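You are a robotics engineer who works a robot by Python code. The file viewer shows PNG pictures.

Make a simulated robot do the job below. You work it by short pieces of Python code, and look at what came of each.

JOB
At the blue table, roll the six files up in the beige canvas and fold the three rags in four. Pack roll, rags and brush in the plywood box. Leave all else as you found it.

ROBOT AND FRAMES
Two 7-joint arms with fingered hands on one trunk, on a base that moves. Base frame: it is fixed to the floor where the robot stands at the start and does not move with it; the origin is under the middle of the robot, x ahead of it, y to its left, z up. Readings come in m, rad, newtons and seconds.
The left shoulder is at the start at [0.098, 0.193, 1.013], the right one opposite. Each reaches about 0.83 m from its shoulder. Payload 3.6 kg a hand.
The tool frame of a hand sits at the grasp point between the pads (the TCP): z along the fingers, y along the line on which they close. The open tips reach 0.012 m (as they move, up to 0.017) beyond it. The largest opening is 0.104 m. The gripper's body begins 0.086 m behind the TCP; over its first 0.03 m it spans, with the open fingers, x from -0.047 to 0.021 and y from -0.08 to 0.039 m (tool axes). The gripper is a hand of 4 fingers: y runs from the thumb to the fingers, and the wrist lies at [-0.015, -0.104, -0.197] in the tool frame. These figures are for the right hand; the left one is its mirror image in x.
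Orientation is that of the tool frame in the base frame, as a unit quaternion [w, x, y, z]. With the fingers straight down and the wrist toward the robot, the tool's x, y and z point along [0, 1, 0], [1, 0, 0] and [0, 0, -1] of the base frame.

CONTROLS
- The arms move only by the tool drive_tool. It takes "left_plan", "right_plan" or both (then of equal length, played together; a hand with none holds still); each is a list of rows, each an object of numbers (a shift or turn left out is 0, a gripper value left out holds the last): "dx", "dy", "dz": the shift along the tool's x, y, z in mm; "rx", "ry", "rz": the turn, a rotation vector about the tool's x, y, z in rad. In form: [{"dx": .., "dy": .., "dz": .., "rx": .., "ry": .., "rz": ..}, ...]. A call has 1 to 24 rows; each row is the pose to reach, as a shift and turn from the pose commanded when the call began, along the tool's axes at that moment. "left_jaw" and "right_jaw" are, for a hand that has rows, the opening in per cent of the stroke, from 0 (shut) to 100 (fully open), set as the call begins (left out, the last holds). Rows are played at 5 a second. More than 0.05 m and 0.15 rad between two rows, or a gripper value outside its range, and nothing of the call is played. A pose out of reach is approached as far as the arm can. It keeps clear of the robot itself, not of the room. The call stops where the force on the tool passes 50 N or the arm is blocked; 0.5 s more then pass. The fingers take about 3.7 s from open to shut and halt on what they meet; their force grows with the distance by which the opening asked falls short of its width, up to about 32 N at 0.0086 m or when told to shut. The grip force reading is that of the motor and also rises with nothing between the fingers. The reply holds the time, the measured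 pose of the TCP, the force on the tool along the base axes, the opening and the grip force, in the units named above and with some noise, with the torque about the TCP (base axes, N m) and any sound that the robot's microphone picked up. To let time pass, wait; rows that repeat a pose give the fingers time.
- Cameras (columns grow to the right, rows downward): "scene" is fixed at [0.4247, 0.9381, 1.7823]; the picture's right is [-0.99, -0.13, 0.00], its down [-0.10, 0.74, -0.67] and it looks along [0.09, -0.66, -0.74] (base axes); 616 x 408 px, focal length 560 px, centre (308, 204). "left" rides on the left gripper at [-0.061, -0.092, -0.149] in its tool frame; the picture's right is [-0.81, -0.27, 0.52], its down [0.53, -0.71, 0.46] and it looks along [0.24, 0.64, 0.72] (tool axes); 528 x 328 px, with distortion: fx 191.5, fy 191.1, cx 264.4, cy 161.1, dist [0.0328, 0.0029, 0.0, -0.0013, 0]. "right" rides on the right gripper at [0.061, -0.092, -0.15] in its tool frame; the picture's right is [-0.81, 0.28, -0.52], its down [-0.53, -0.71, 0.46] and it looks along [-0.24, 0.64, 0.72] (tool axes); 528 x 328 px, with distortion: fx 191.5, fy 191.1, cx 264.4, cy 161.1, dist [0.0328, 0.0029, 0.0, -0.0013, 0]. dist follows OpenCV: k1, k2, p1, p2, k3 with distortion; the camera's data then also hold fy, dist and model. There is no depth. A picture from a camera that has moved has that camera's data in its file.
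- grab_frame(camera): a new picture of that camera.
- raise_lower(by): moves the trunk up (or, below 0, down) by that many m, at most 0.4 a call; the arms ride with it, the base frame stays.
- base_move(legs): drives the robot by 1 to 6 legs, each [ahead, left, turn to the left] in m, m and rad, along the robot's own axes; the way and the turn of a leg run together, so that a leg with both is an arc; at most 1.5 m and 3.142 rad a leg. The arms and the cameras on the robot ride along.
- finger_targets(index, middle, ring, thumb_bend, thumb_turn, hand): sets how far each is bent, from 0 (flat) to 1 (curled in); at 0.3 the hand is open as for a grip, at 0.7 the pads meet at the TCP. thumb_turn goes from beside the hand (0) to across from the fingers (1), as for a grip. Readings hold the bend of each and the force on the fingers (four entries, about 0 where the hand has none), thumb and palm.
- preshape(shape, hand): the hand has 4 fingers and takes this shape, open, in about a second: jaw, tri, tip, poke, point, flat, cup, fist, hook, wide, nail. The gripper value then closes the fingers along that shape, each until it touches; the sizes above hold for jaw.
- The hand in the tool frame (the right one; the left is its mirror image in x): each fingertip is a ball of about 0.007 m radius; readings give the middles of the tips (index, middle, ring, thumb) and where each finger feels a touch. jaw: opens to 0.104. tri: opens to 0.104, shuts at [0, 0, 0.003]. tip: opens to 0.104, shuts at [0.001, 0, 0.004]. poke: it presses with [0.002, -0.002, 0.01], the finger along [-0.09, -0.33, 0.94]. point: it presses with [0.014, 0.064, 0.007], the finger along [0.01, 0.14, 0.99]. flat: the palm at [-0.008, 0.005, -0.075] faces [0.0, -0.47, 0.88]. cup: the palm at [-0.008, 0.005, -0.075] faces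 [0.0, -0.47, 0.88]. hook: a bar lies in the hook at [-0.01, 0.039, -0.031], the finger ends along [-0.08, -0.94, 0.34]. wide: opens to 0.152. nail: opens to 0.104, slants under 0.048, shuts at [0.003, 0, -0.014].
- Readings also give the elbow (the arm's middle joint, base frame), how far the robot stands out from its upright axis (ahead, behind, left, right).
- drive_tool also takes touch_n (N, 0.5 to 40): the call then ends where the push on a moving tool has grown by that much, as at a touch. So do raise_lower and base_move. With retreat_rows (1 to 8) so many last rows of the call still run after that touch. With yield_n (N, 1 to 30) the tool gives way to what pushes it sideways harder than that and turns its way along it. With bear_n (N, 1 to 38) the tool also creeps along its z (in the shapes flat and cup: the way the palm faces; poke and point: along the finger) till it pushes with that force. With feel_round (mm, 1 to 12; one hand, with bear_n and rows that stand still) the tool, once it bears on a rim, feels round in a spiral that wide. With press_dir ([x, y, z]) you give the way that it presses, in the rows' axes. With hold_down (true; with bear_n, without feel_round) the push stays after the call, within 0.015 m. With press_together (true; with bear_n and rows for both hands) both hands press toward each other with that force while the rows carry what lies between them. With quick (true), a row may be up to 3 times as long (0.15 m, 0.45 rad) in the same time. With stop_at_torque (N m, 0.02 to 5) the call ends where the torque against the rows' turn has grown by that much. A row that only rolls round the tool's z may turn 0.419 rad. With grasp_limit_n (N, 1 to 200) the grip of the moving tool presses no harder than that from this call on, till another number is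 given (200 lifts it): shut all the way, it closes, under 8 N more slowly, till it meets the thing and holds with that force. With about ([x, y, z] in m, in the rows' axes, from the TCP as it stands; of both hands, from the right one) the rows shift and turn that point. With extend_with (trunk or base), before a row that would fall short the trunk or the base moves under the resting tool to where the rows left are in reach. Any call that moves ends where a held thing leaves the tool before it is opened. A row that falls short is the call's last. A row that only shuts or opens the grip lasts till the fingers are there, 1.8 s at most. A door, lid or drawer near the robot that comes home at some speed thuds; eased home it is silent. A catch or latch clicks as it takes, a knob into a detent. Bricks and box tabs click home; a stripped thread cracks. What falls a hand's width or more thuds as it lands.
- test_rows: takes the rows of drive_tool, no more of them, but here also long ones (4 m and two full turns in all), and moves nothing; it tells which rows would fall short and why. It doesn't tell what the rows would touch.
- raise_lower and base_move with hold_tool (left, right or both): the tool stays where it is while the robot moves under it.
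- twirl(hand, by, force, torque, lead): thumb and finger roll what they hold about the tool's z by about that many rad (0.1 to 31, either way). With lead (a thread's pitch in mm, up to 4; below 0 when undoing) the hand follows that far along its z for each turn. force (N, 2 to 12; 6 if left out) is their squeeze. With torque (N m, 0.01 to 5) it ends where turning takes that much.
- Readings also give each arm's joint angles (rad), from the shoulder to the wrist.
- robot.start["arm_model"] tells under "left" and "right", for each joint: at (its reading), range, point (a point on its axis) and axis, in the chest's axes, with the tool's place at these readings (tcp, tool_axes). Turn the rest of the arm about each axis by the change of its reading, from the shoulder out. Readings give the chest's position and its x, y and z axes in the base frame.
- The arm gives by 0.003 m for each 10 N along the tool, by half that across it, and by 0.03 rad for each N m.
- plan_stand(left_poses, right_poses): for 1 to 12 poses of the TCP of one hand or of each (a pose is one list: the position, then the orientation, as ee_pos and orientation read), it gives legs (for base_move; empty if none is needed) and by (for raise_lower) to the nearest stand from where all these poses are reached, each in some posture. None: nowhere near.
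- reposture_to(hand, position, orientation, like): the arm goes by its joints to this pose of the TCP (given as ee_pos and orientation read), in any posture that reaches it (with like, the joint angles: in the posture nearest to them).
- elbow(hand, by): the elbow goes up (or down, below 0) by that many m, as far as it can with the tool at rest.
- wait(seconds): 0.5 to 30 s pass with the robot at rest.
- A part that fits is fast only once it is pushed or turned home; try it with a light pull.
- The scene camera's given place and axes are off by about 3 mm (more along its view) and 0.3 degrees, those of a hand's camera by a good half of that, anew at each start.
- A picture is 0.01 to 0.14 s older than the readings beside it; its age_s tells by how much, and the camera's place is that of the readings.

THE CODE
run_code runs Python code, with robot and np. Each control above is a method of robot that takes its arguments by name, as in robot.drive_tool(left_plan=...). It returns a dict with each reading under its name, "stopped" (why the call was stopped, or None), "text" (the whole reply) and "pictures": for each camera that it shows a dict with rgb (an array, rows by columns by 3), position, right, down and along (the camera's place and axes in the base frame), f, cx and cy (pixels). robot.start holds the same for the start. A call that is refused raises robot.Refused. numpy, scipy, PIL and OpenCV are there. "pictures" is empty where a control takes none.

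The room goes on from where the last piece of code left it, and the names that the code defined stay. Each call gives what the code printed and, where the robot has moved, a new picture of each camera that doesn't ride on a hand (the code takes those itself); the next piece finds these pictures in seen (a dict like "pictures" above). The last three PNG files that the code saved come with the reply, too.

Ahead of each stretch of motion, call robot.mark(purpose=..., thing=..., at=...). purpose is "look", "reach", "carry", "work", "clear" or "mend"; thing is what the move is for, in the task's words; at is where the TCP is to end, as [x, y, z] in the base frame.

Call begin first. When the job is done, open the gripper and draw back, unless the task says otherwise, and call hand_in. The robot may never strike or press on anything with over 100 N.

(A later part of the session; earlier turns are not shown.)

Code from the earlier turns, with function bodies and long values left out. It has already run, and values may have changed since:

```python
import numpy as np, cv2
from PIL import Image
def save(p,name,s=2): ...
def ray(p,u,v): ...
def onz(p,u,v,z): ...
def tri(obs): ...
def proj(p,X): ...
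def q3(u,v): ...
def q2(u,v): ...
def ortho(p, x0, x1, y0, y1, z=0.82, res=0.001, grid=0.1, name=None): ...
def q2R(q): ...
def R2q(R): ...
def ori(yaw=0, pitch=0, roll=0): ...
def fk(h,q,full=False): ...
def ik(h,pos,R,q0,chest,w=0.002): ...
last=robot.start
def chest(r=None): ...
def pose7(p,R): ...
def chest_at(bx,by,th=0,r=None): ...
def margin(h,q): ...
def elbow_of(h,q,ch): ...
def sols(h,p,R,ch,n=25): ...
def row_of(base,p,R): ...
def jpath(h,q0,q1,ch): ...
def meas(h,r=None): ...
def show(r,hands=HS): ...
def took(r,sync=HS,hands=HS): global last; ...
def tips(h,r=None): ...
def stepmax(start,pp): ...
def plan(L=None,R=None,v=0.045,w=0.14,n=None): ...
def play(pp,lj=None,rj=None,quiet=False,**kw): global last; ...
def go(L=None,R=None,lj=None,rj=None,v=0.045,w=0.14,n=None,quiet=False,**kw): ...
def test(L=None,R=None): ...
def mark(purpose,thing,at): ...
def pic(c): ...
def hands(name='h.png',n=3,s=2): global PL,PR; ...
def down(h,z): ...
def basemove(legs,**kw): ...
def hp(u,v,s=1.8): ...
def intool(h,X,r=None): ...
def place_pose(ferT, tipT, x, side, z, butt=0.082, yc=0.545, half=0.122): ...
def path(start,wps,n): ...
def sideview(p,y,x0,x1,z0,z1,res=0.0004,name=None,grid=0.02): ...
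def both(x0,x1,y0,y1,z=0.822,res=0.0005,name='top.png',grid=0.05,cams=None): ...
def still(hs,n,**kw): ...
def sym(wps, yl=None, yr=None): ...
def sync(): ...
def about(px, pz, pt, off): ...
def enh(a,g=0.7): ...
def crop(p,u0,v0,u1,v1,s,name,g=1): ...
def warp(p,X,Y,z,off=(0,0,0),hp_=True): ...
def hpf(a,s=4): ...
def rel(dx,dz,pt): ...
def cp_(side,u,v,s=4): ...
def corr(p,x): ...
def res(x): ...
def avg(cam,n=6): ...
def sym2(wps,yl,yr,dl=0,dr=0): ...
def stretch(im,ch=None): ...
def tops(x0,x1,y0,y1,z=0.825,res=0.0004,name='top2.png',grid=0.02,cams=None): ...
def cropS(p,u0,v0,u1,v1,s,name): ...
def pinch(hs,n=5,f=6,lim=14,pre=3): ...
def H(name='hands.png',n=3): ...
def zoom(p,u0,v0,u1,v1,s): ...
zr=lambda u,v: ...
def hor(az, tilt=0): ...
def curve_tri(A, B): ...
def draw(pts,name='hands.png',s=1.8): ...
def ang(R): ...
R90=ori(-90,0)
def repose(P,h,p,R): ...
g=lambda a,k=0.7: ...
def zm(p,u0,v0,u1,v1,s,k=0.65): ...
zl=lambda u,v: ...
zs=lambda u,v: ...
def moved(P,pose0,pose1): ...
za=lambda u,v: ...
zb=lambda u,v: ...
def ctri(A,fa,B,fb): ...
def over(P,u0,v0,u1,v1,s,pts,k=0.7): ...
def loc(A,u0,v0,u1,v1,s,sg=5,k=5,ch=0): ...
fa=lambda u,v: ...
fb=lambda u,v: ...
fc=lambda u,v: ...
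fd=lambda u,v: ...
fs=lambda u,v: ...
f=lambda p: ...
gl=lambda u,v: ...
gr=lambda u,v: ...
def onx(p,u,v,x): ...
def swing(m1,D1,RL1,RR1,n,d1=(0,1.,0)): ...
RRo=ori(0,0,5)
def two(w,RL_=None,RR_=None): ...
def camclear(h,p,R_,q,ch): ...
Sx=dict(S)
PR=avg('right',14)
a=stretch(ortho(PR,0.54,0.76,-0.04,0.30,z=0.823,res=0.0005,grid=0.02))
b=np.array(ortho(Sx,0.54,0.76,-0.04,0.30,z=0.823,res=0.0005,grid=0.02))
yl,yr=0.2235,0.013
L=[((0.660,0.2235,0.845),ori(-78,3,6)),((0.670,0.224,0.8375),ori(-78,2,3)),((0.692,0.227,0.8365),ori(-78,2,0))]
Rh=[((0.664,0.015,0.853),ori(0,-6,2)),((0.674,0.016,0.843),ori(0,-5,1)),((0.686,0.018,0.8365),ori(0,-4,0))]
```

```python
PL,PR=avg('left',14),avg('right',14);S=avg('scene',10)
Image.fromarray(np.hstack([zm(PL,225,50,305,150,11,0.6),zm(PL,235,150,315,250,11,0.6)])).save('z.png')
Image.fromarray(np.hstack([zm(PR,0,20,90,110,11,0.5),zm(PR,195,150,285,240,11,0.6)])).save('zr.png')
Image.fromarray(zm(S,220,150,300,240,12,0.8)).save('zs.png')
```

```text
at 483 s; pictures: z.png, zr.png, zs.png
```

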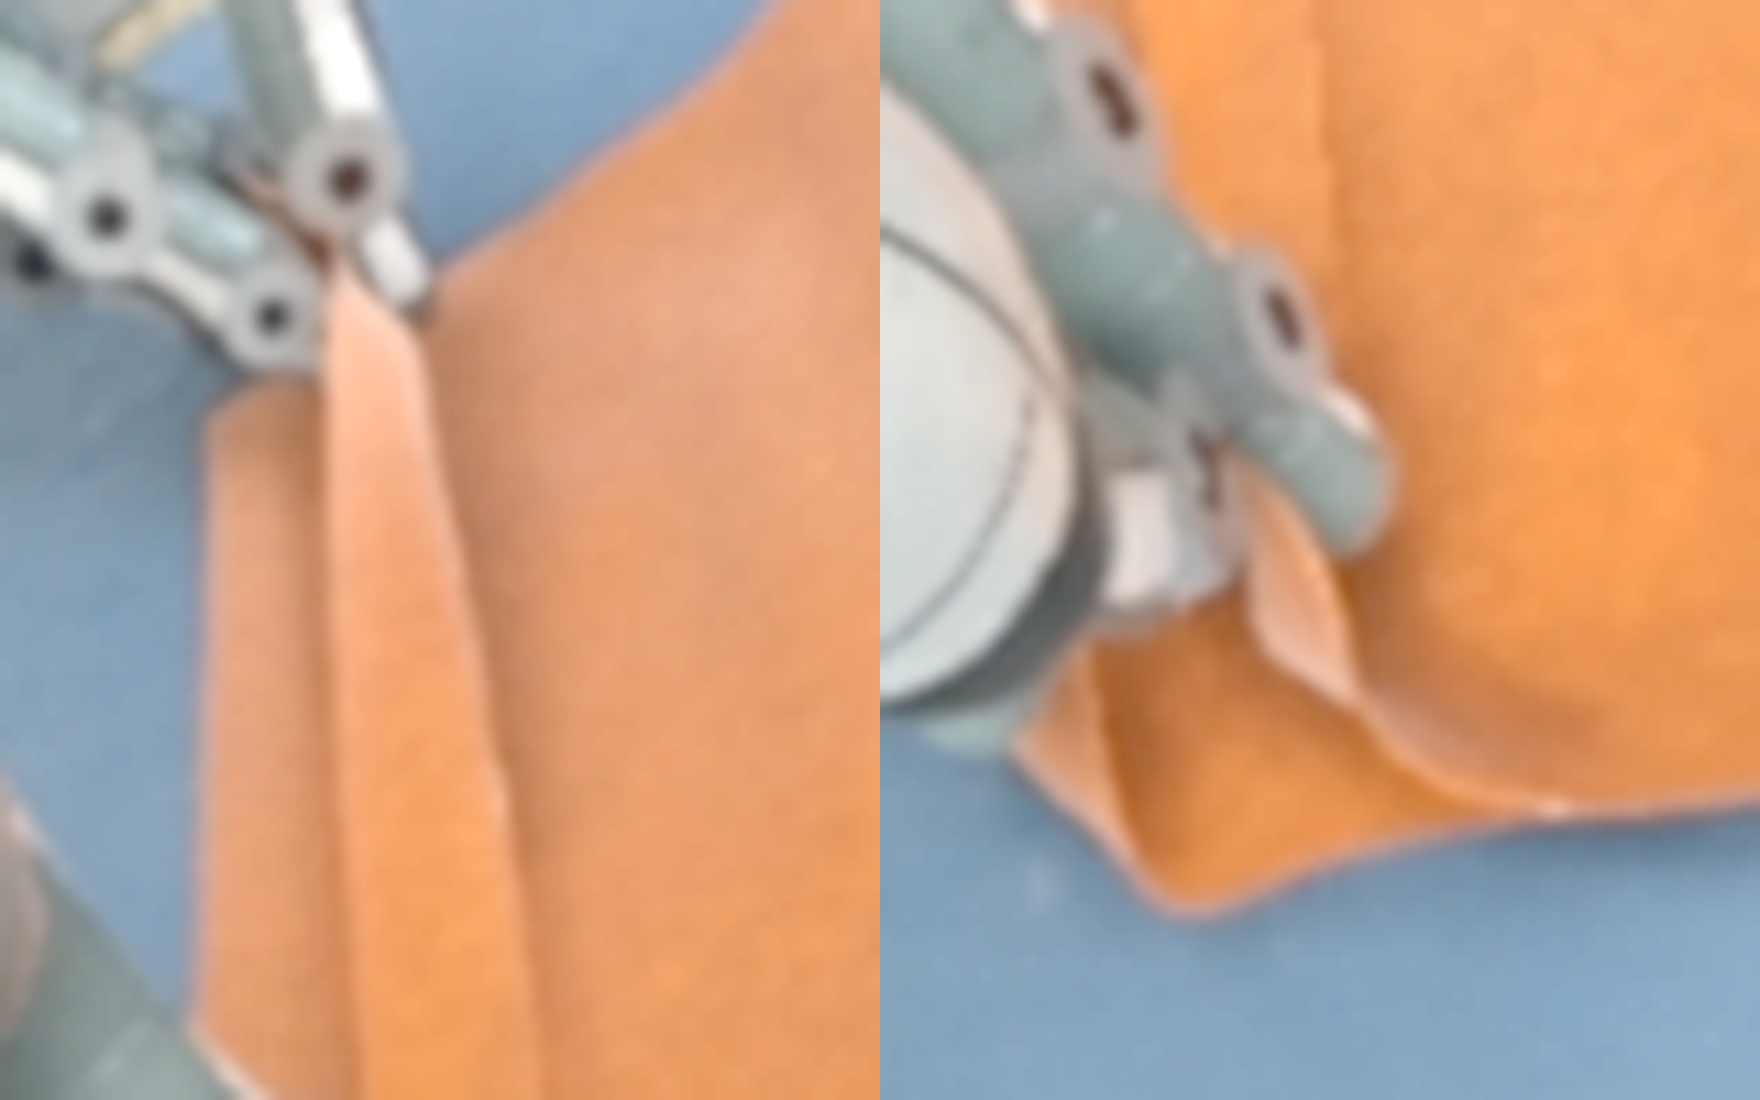

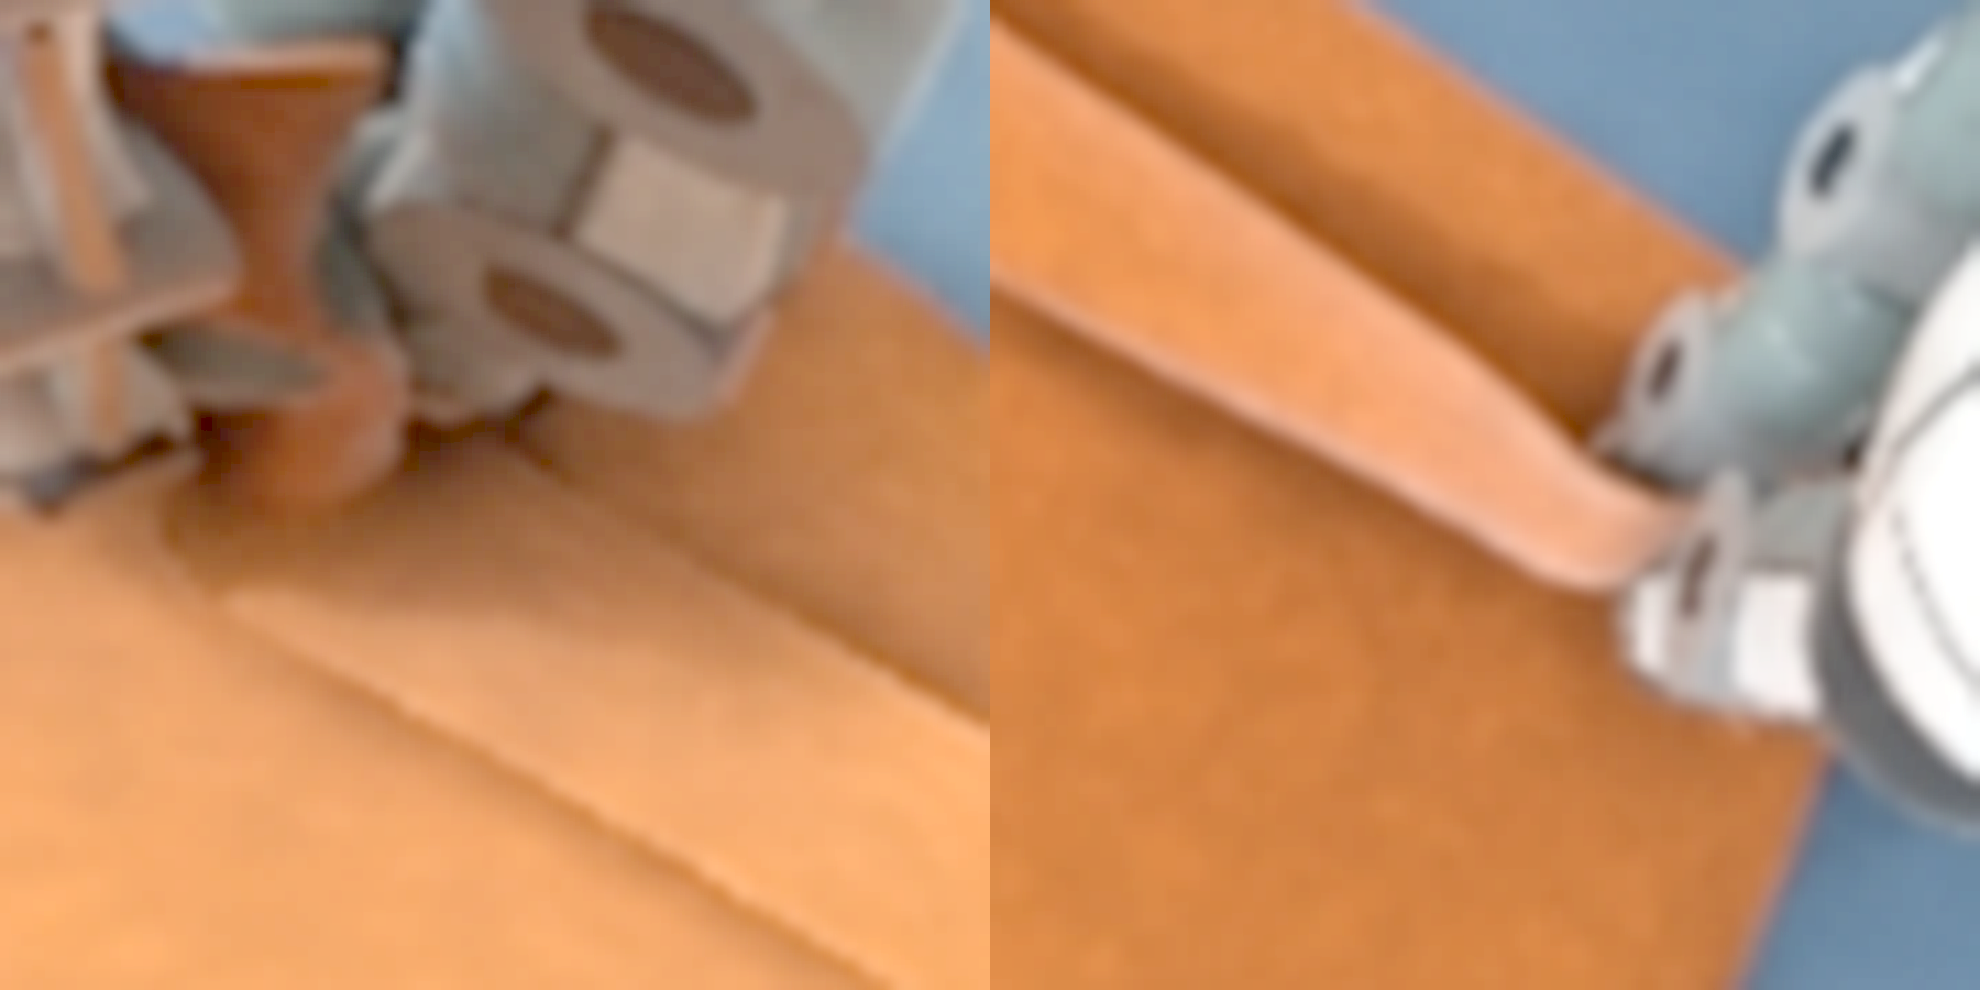

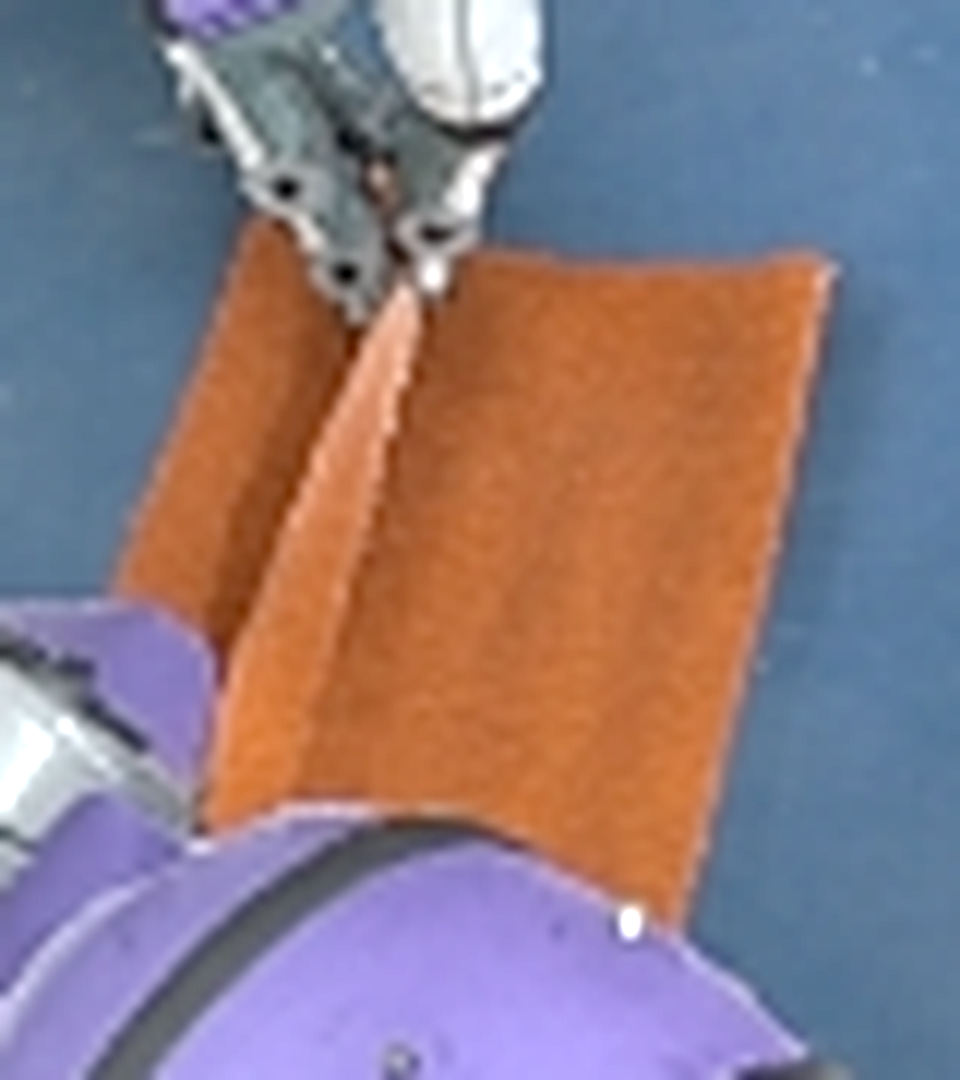

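```python
mark('clear','orange rag',[0.72,0.018,0.88])
r=go(L=[((0.692,0.227,0.842),ori(-78,2,0))],R=[((0.698,0.020,0.8355),ori(0,-1,0))],n=6,lj=28,rj=25,quiet=True)
r=go(L=[((0.692,0.23,0.86),ori(-78,2,0)),((0.68,0.25,0.895),ori(-60,0,0))],R=[((0.728,0.020,0.8355),ori(0,0,0)),((0.73,0.018,0.85),ori(0,0,0)),((0.70,0.01,0.895),ori(0,0,0))],v=0.014)
H(n=6);tops(0.56,0.78,-0.04,0.30,0.824,0.0005)
```

```text
t 486.6 stopped: None
  left [0.6797 0.2514 0.8952] ypr [-59.7   0.1   0.1] F [0.8, 0.2, 0.0] w 0.0292 gf 0.0 ff [0.0, 0.0, 0.0, 0.0, 0.0, 0.0] q [ 1.7   0.78 -1.1   1.58  1.5  -1.13 -0.37]
  right [0.7003 0.0107 0.8951] ypr [ 0.1 -0.1  0.1] F [0.0, 0.2, -0.3] w 0.027 gf 0.2 ff [0.0, 0.0, 0.0, 0.0, 0.1, 0.1] q [ 1.75  0.65 -1.24  1.78  0.76 -1.41  1.06]
   left joints allow a turn about the tool's z of: [1.571, -3.665] | right joints allow a turn about the tool's z of: [2.094, -2.269] | stops so far: 1
at 487 s; pictures: scene, hands.png, top2.png
```

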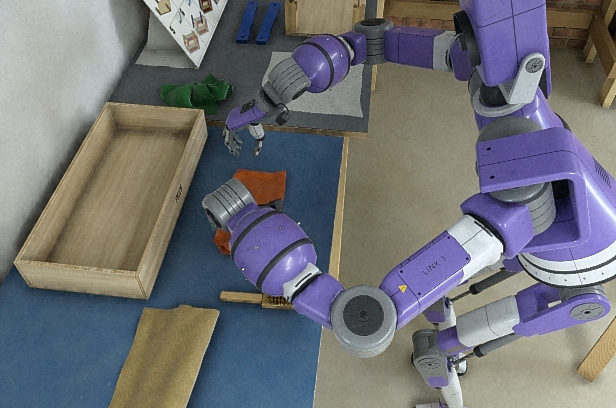

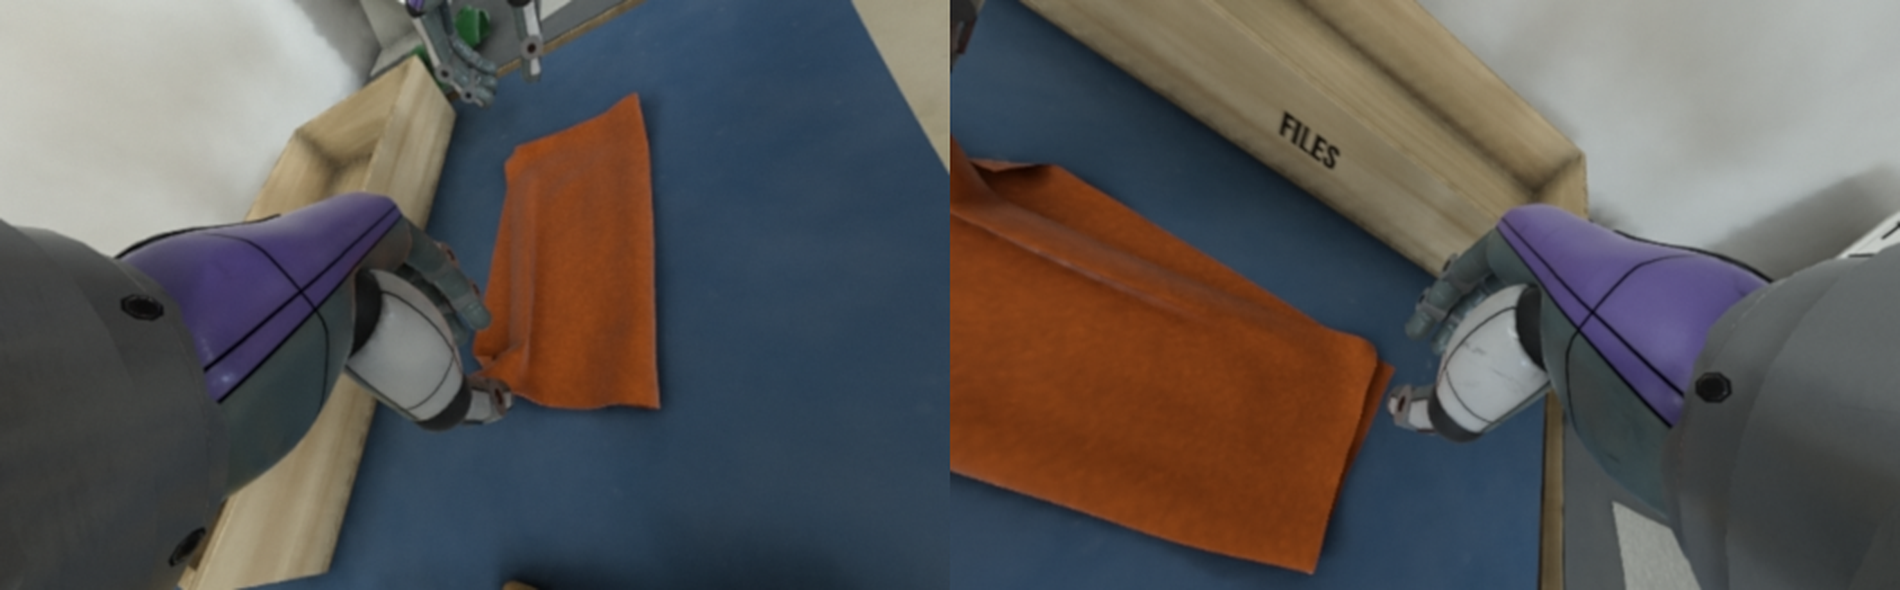

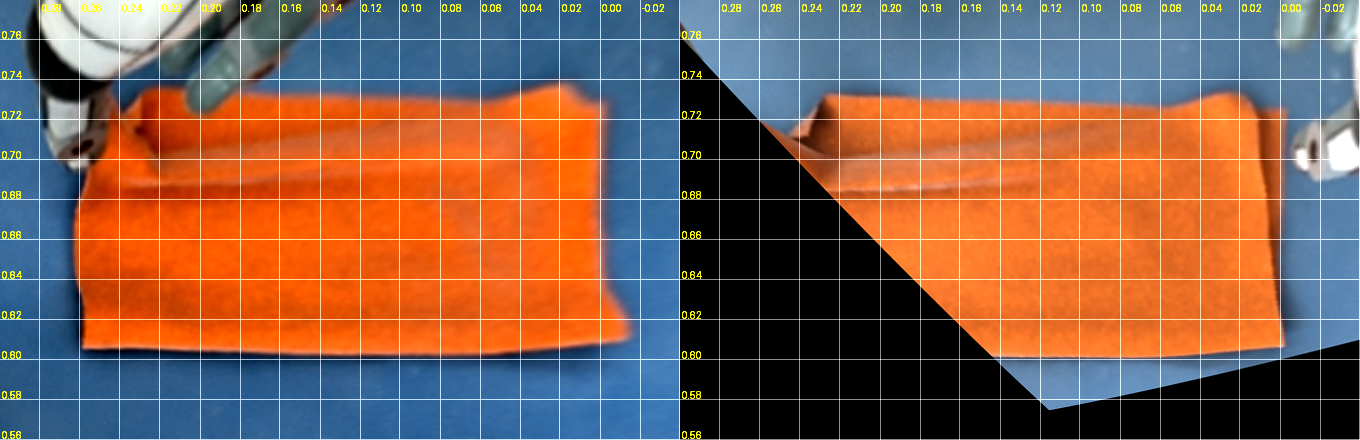

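```python
PL,PR=avg('left',14),avg('right',14);S=avg('scene',10)
Image.fromarray(np.hstack([zm(PL,250,165,330,245,11,0.6),zm(PR,0,65,90,145,11,0.5)])).save('z.png')
Image.fromarray(zm(S,200,215,250,265,16,0.8)).save('zs.png')
```

```text
at 487 s; pictures: z.png, zs.png
```

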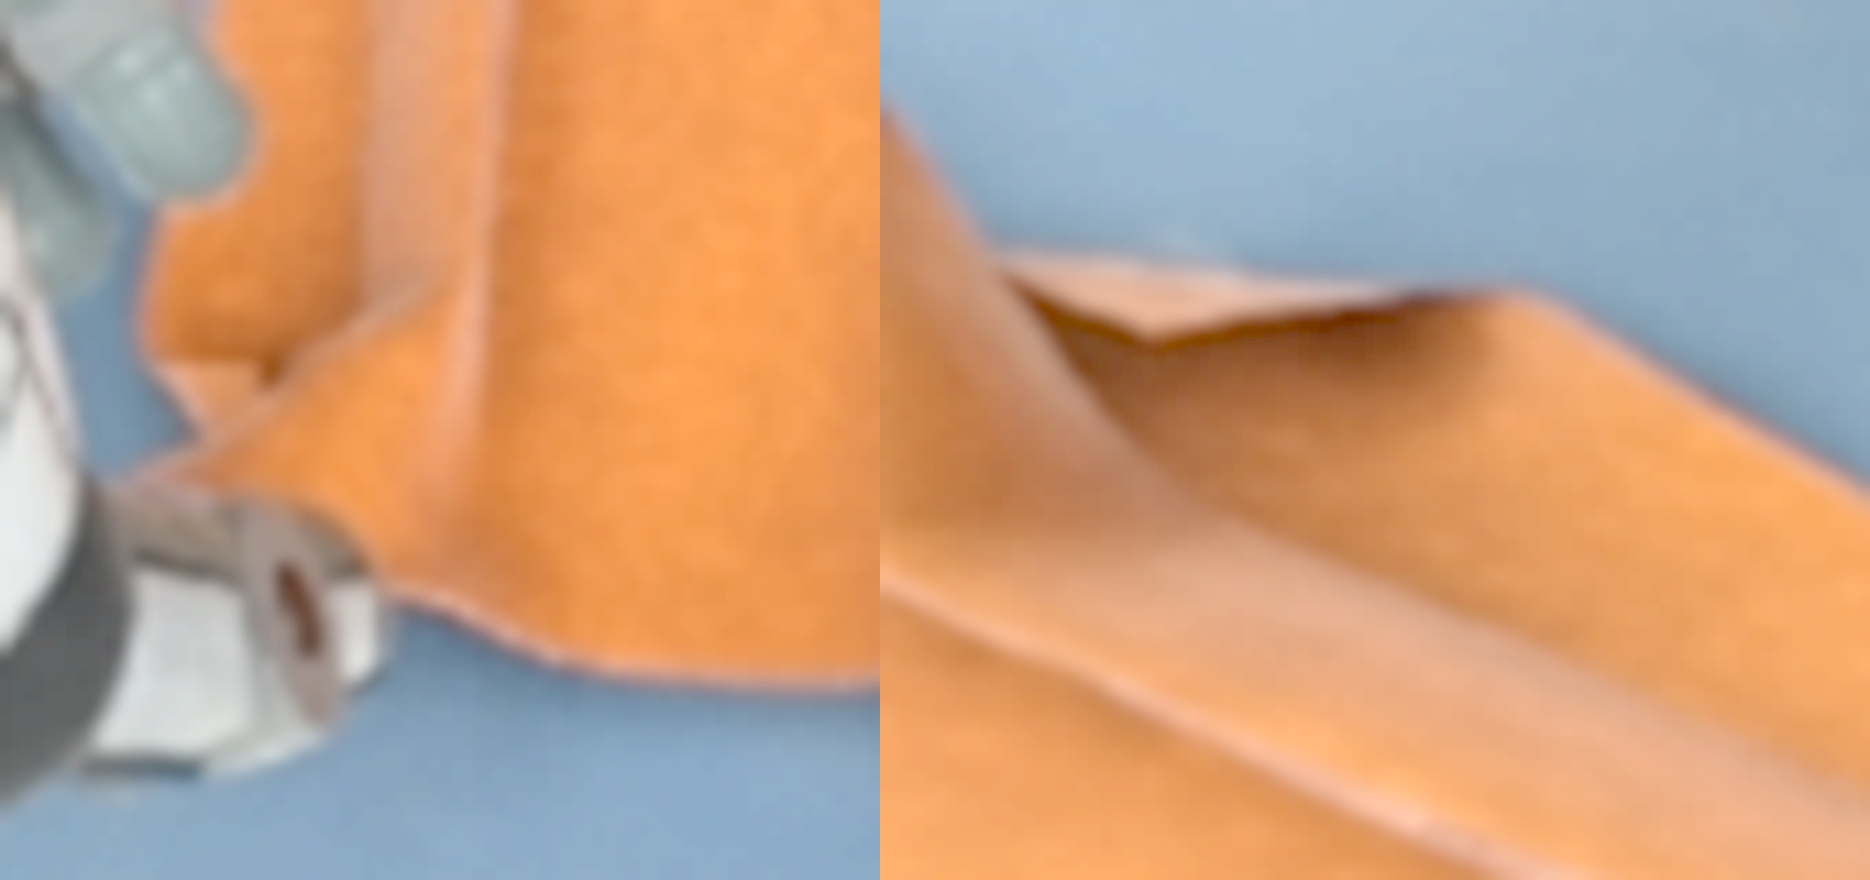

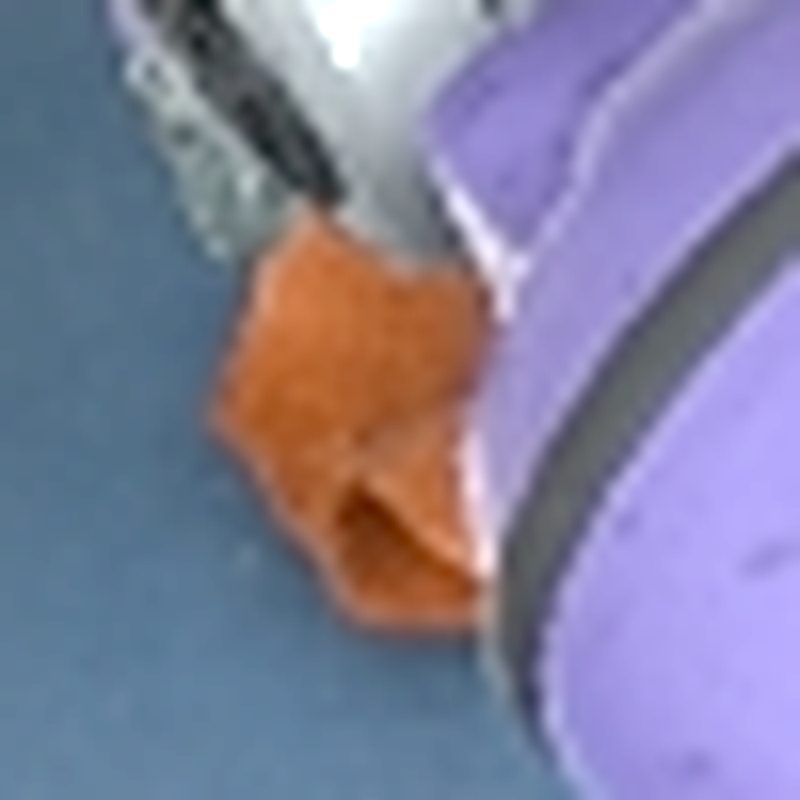

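```python
print(meas('left'), meas('right'))
H()
```

```text
(array([0.6797, 0.2514, 0.8952]), array([[ 0.8637,  0.5041,  0.0025],
       [ 0.5041, -0.8637, -0.0014],
       [ 0.0014,  0.0025, -1.    ]])) (array([0.7003, 0.0107, 0.8951]), array([[-0.0014,  1.    , -0.0014],
       [ 1.    ,  0.0014,  0.0014],
       [ 0.0014, -0.0014, -1.    ]]))
at 487 s; pictures: hands.png
```

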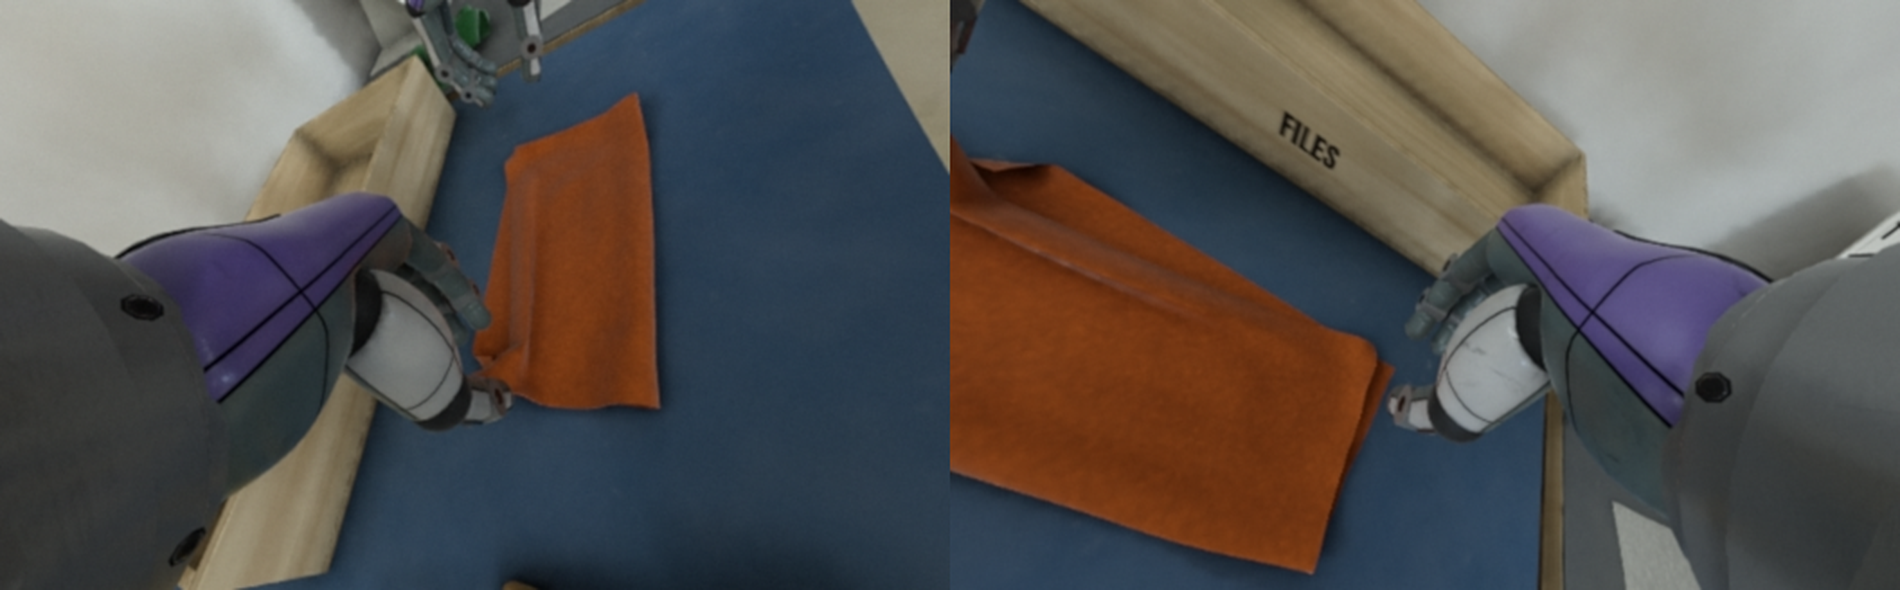

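```python
S=avg('scene',4)
Image.fromarray(np.array(Image.fromarray(S['rgb']).resize((1232*3//2,816*3//2),Image.LANCZOS))).save('scene.png')
tops(0.56,0.80,-0.05,0.31,z=0.825,res=0.0004)
a=zm(PL,230,150,330,240,8); b=zm(PR,0,50,110,140,8)
Image.fromarray(np.hstack([a,b]).astype(np.uint8)).save('z.png')
```

```text
at 487 s; pictures: scene.png, top2.png, z.png
```

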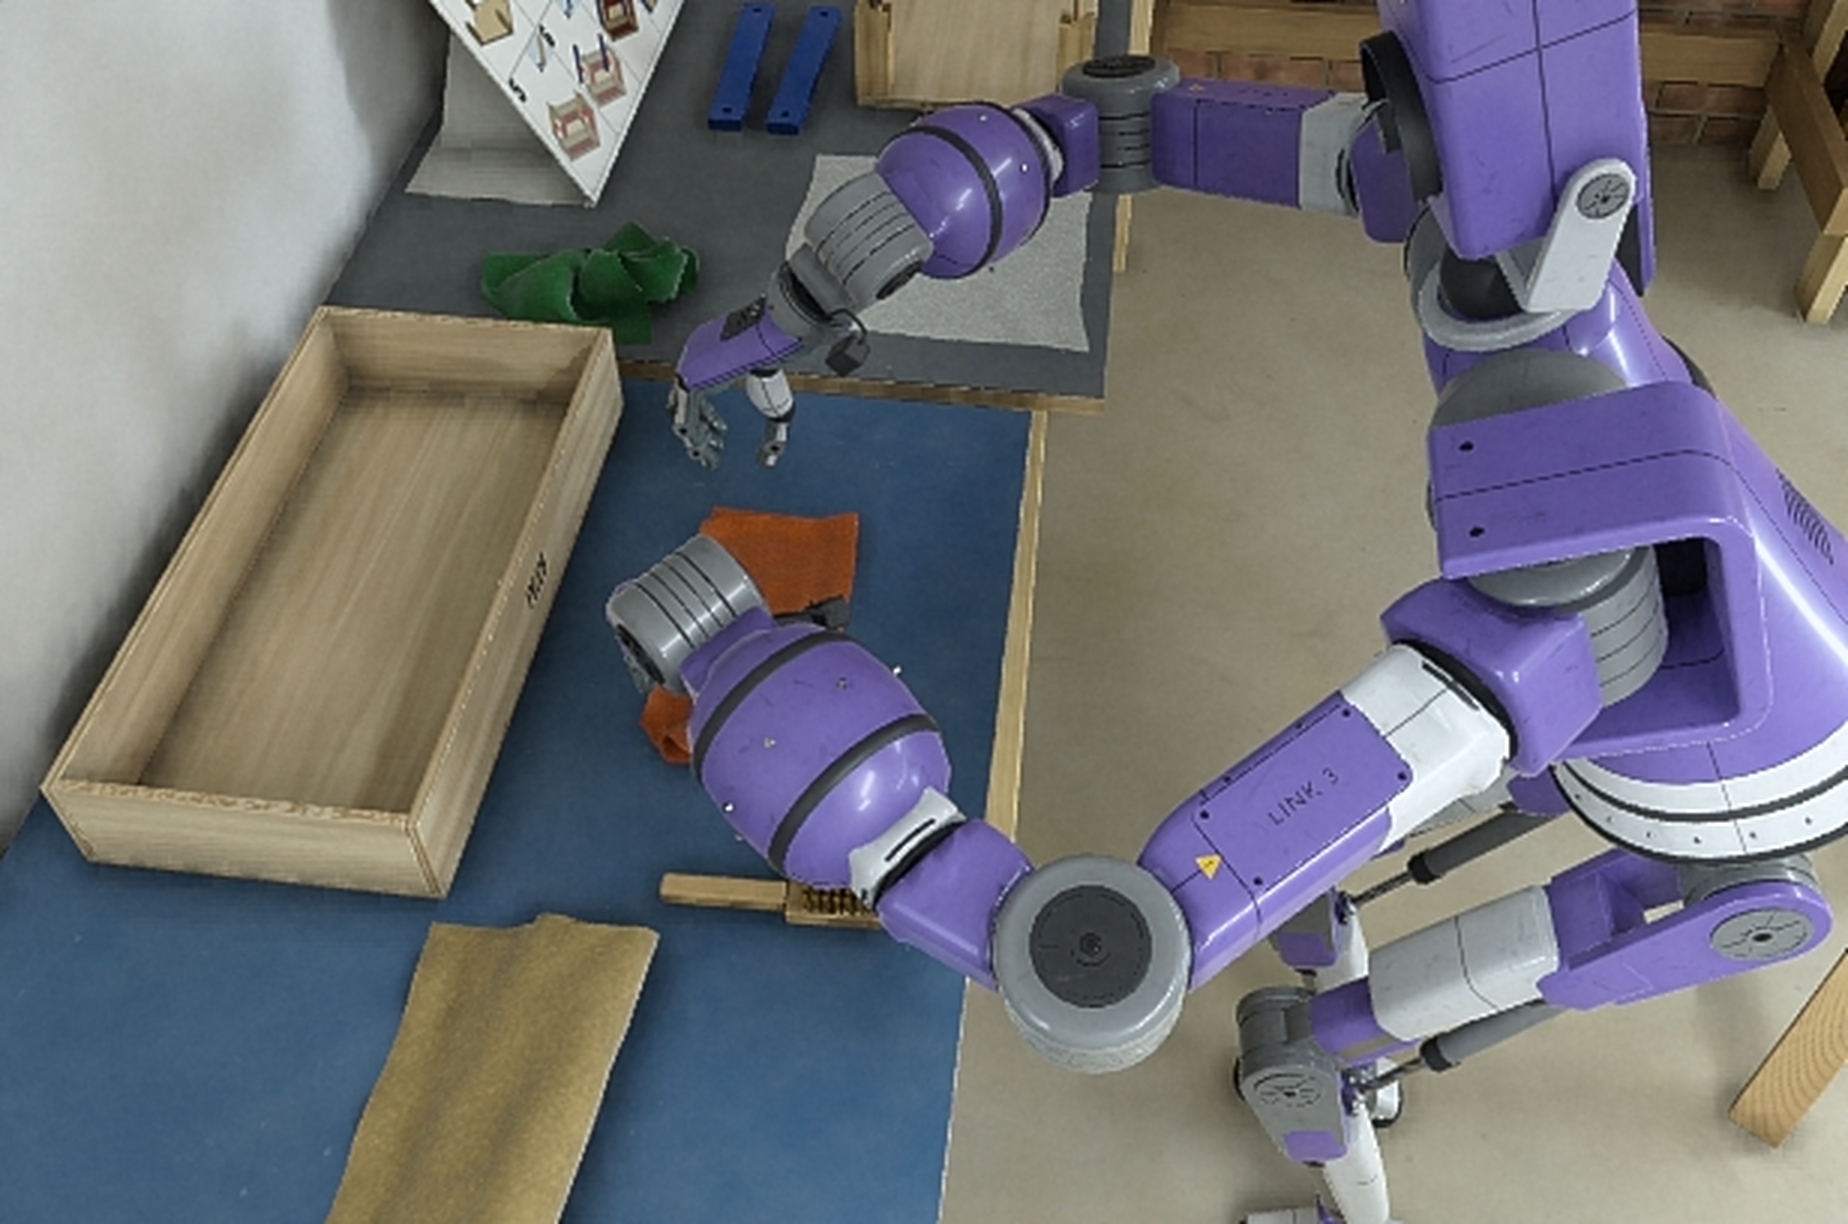

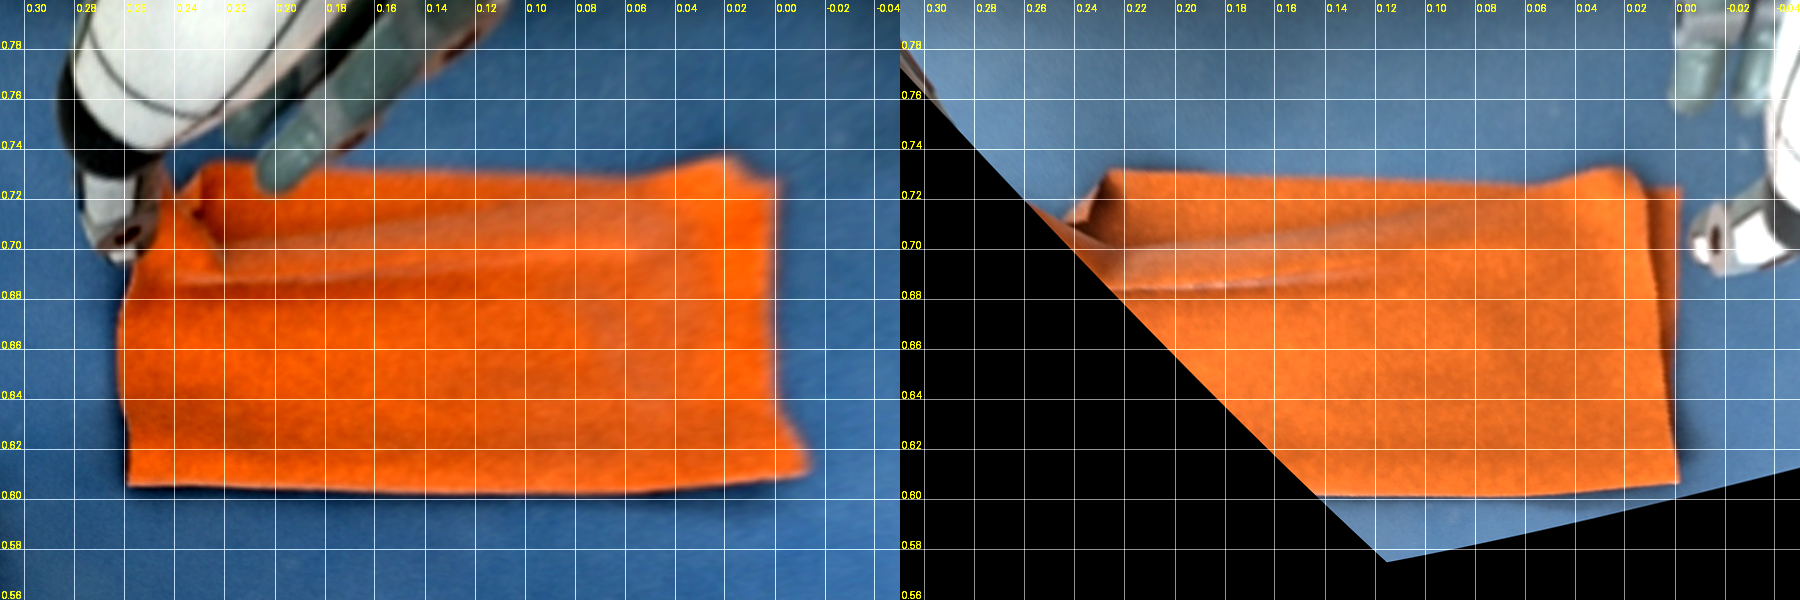

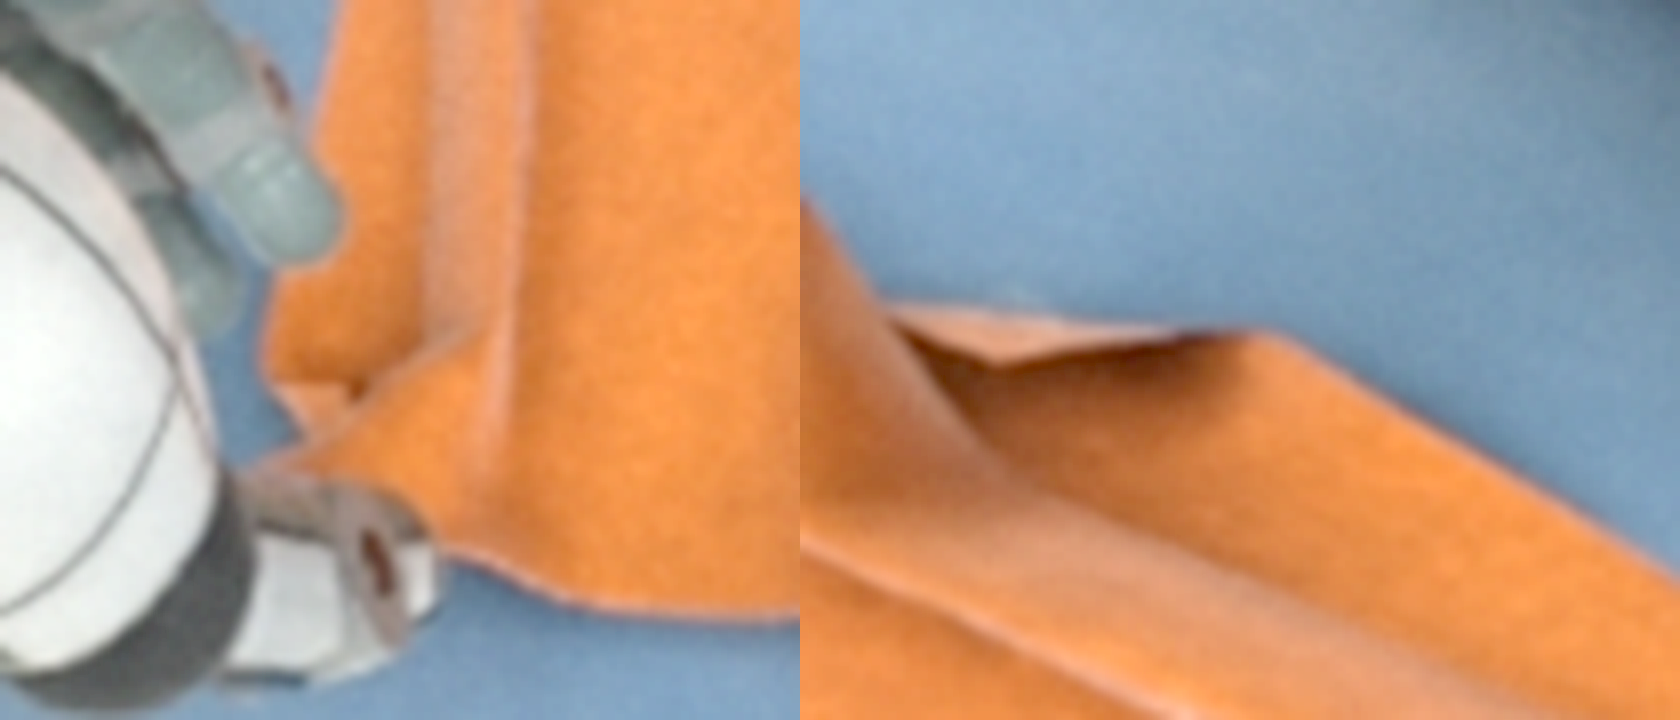

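```python
xc,yc=0.662,0.130
test(L=[([0.668,0.15,0.885],R90),([xc,yc,0.865],R90),([xc,yc,0.837],R90),([xc,yc-0.02,0.93],R90),([0.65,0.03,0.967],R90),([0.65,0.05,0.95],R90),([0.65,0.215,0.838],R90)])
test(R=[([0.67,-0.07,0.94],ori(20,0)),([0.63,-0.14,0.96],ori(45,0))])
print(last['text'])
```

```text
left hand would fall short: row 11 (row 11: the arm would meet the other arm; short by 0.007 m and 0.0 rad; another posture of the arm reaches the last pose; with extend_with the robot looks for a place from which the rows are in reach)
every row is in reach
t: 486.6
left_ee_pos: [0.6797, 0.2514, 0.8952]
left_orientation: [0.001, 0.965, 0.261, 0.001]
left_ft_force: [0.8, 0.2, 0.0]
left_wrist_torque: [-0.02, 0.1, -0.06]
left_grip_width: 0.0292
left_grip_force: 0.0
left_shape: jaw
left_bend: [0.59, 0.59, 0.59, 0.59, 1.0]
left_finger forces: [0.0, 0.0, 0.0, 0.0, 0.0, 0.0]
left_fingertips: [[-0.0058, 0.0226, 0.0047], [0.0112, 0.0222, 0.004], [0.0281, 0.0225, -0.0001], [-0.0002, -0.0218, 0.0023]]
left_joint angles: [1.695, 0.785, -1.096, 1.585, 1.504, -1.131, -0.367]
left_elbow: [0.405, 0.514, 1.051]
right_ee_pos: [0.7003, 0.0107, 0.8951]
right_orientation: [-0.001, 0.707, 0.708, 0.0]
right_ft_force: [0.0, 0.2, -0.3]
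right_wrist_torque: [-0.03, -0.02, -0.02]
right_grip_width: 0.027
right_grip_force: 0.2
right_shape: jaw
right_bend: [0.6, 0.6, 0.6, 0.6, 1.0]
right_finger forces: [0.0, 0.0, 0.0, 0.0, 0.1, 0.1]
right_fingertips: [[0.0058, 0.0201, 0.004], [-0.0114, 0.0207, 0.0041], [-0.0278, 0.0206, 0.0002], [0.0001, -0.0216, 0.0022]]
right_joint angles: [1.754, 0.646, -1.236, 1.775, 0.761, -1.414, 1.056]
right_elbow: [0.432, -0.24, 1.051]
left joints allow a turn about the tool's z of: [1.571, -3.665]
right joints allow a turn about the tool's z of: [2.094, -2.269]
trunk travel left (down, up): [-0.368, 0.169]
robot x, y, heading: [0.108, 0.1181, -0.005]
stands out: [0.66, 0.27, 0.47, 0.43]
chest position: [0.1625, 0.119, 1.144]
chest axes: [[0.8608, -0.0011, -0.5089], [0.0013, 1.0, 0.0], [0.5089, -0.0007, 0.8608]]
stops so far: 1
at 487 s; pictures: scene
```

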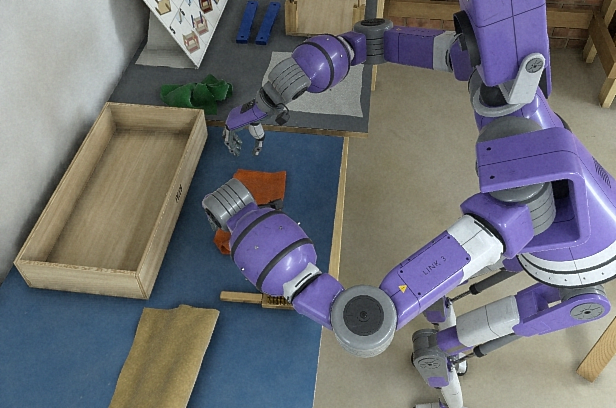

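```python
mark('reach','orange rag',[xc,yc,0.837])
go(L=[([0.668,0.17,0.892],ori(-82,0)),([xc,yc+0.003,0.868],R90),([xc,yc,0.840],R90)],
   R=[([0.675,-0.07,0.925],ori(18,0)),([0.65,-0.12,0.95],ori(35,0)),([0.635,-0.14,0.955],ori(42,0))],lj=50,v=0.025)
H()
```

```text
t 489.3 stopped: None
  left [0.6616 0.1307 0.8396] ypr [-89.8  -0.   -0.1] F [0.3, 0.5, 0.5] w 0.0492 gf 0.1 ff [0.0, 0.1, 0.0, 0.0, 0.0, 0.0] q [ 1.66  0.43 -1.14  1.31  1.6  -1.23 -0.86]
  right [ 0.6353 -0.1396  0.9549] ypr [42.2 -0.1 -0. ] F [-0.1, 0.0, -0.6] w 0.027 gf 0.0 ff [0.0, 0.1, 0.0, 0.1, 0.0, 0.1] q [ 1.74  1.18 -1.05  1.81  1.58 -1.14 -0.16]
   left joints allow a turn about the tool's z of: [0.873, -3.665] | right joints allow a turn about the tool's z of: [3.142, -2.618] | stops so far: 1
at 489 s; pictures: scene, hands.png
```

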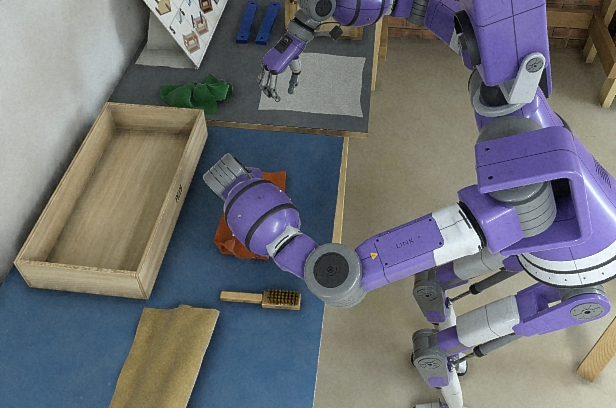

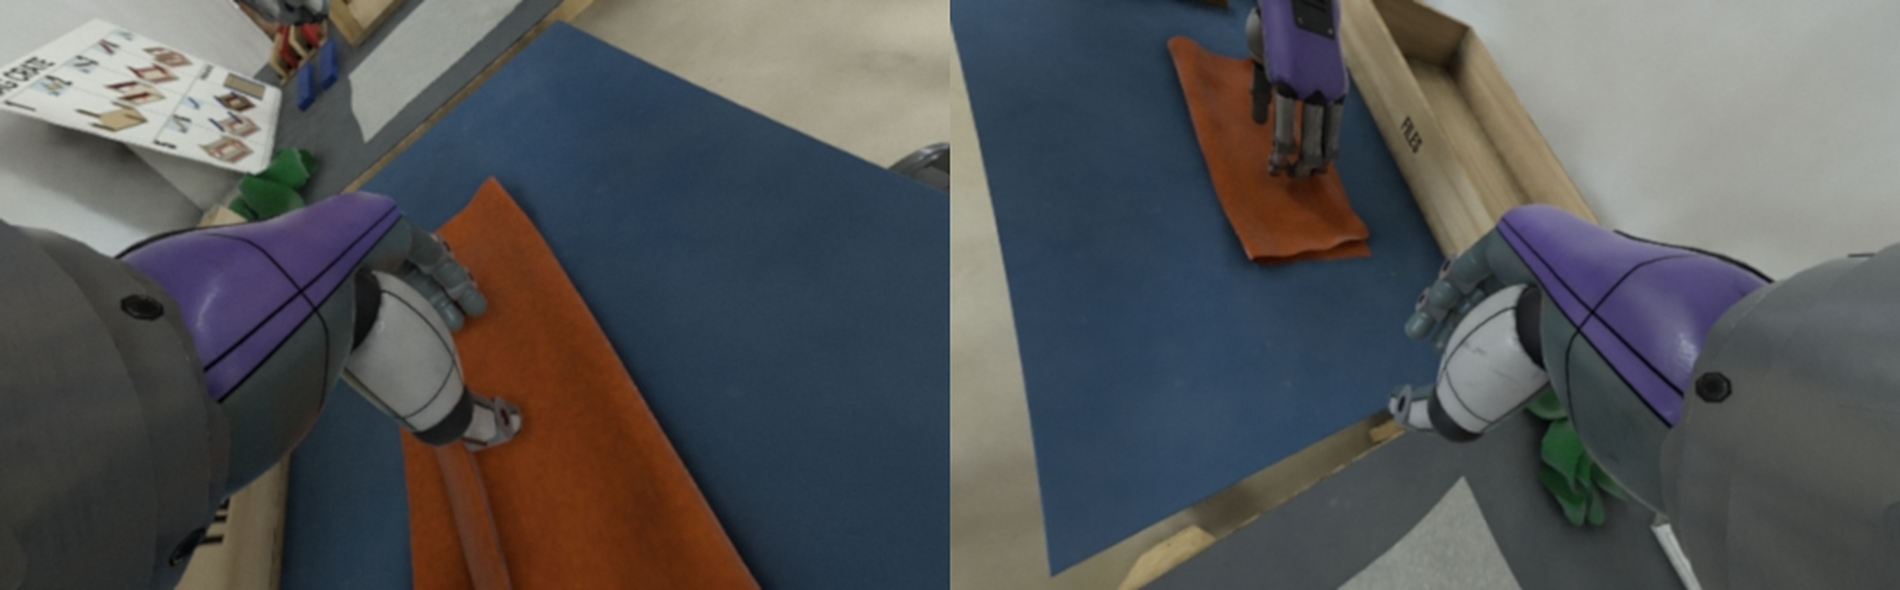

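```python
mark('work','orange rag',[xc,yc,0.835])
go(L=[([xc,yc,0.8365],R90)],quiet=True)
still(['left'],3,bear_n=8)
for k in range(3):
    r=still(['left'],9,bear_n=8,grasp_limit_n=28,lj=0)
    if not r['stopped']: break
print(last['left_fingertips'])
H()
```

```text
t 490.8 stopped: None
  left [0.662  0.1303 0.8324] ypr [-89.7   0.1   0.1] F [0.2, 0.6, 9.6] w 0.0522 gf 0.0 ff [0.1, 0.0, 0.1, 0.0, 0.0, 0.0] q [ 1.66  0.43 -1.17  1.3   1.61 -1.2  -0.87]
   left joints allow a turn about the tool's z of: [0.873, -3.665] | stops so far: 1
t 495.2 stopped: None
  left [0.6632 0.13   0.8333] ypr [-89.7   0.2   0.2] F [3.0, -0.3, 7.4] w 0.0 gf 28.3 ff [0.1, 0.0, 0.1, 0.0, 0.0, 0.0] q [ 1.66  0.43 -1.16  1.3   1.61 -1.2  -0.87]
   left joints allow a turn about the tool's z of: [0.873, -3.665] | stops so far: 1
[[-0.0082, 0.0039, 0.005], [0.0065, 0.0044, 0.0041], [0.0282, 0.0003, 0.0007], [-0.0023, -0.0096, 0.0039]]
at 495 s; pictures: scene, hands.png
```

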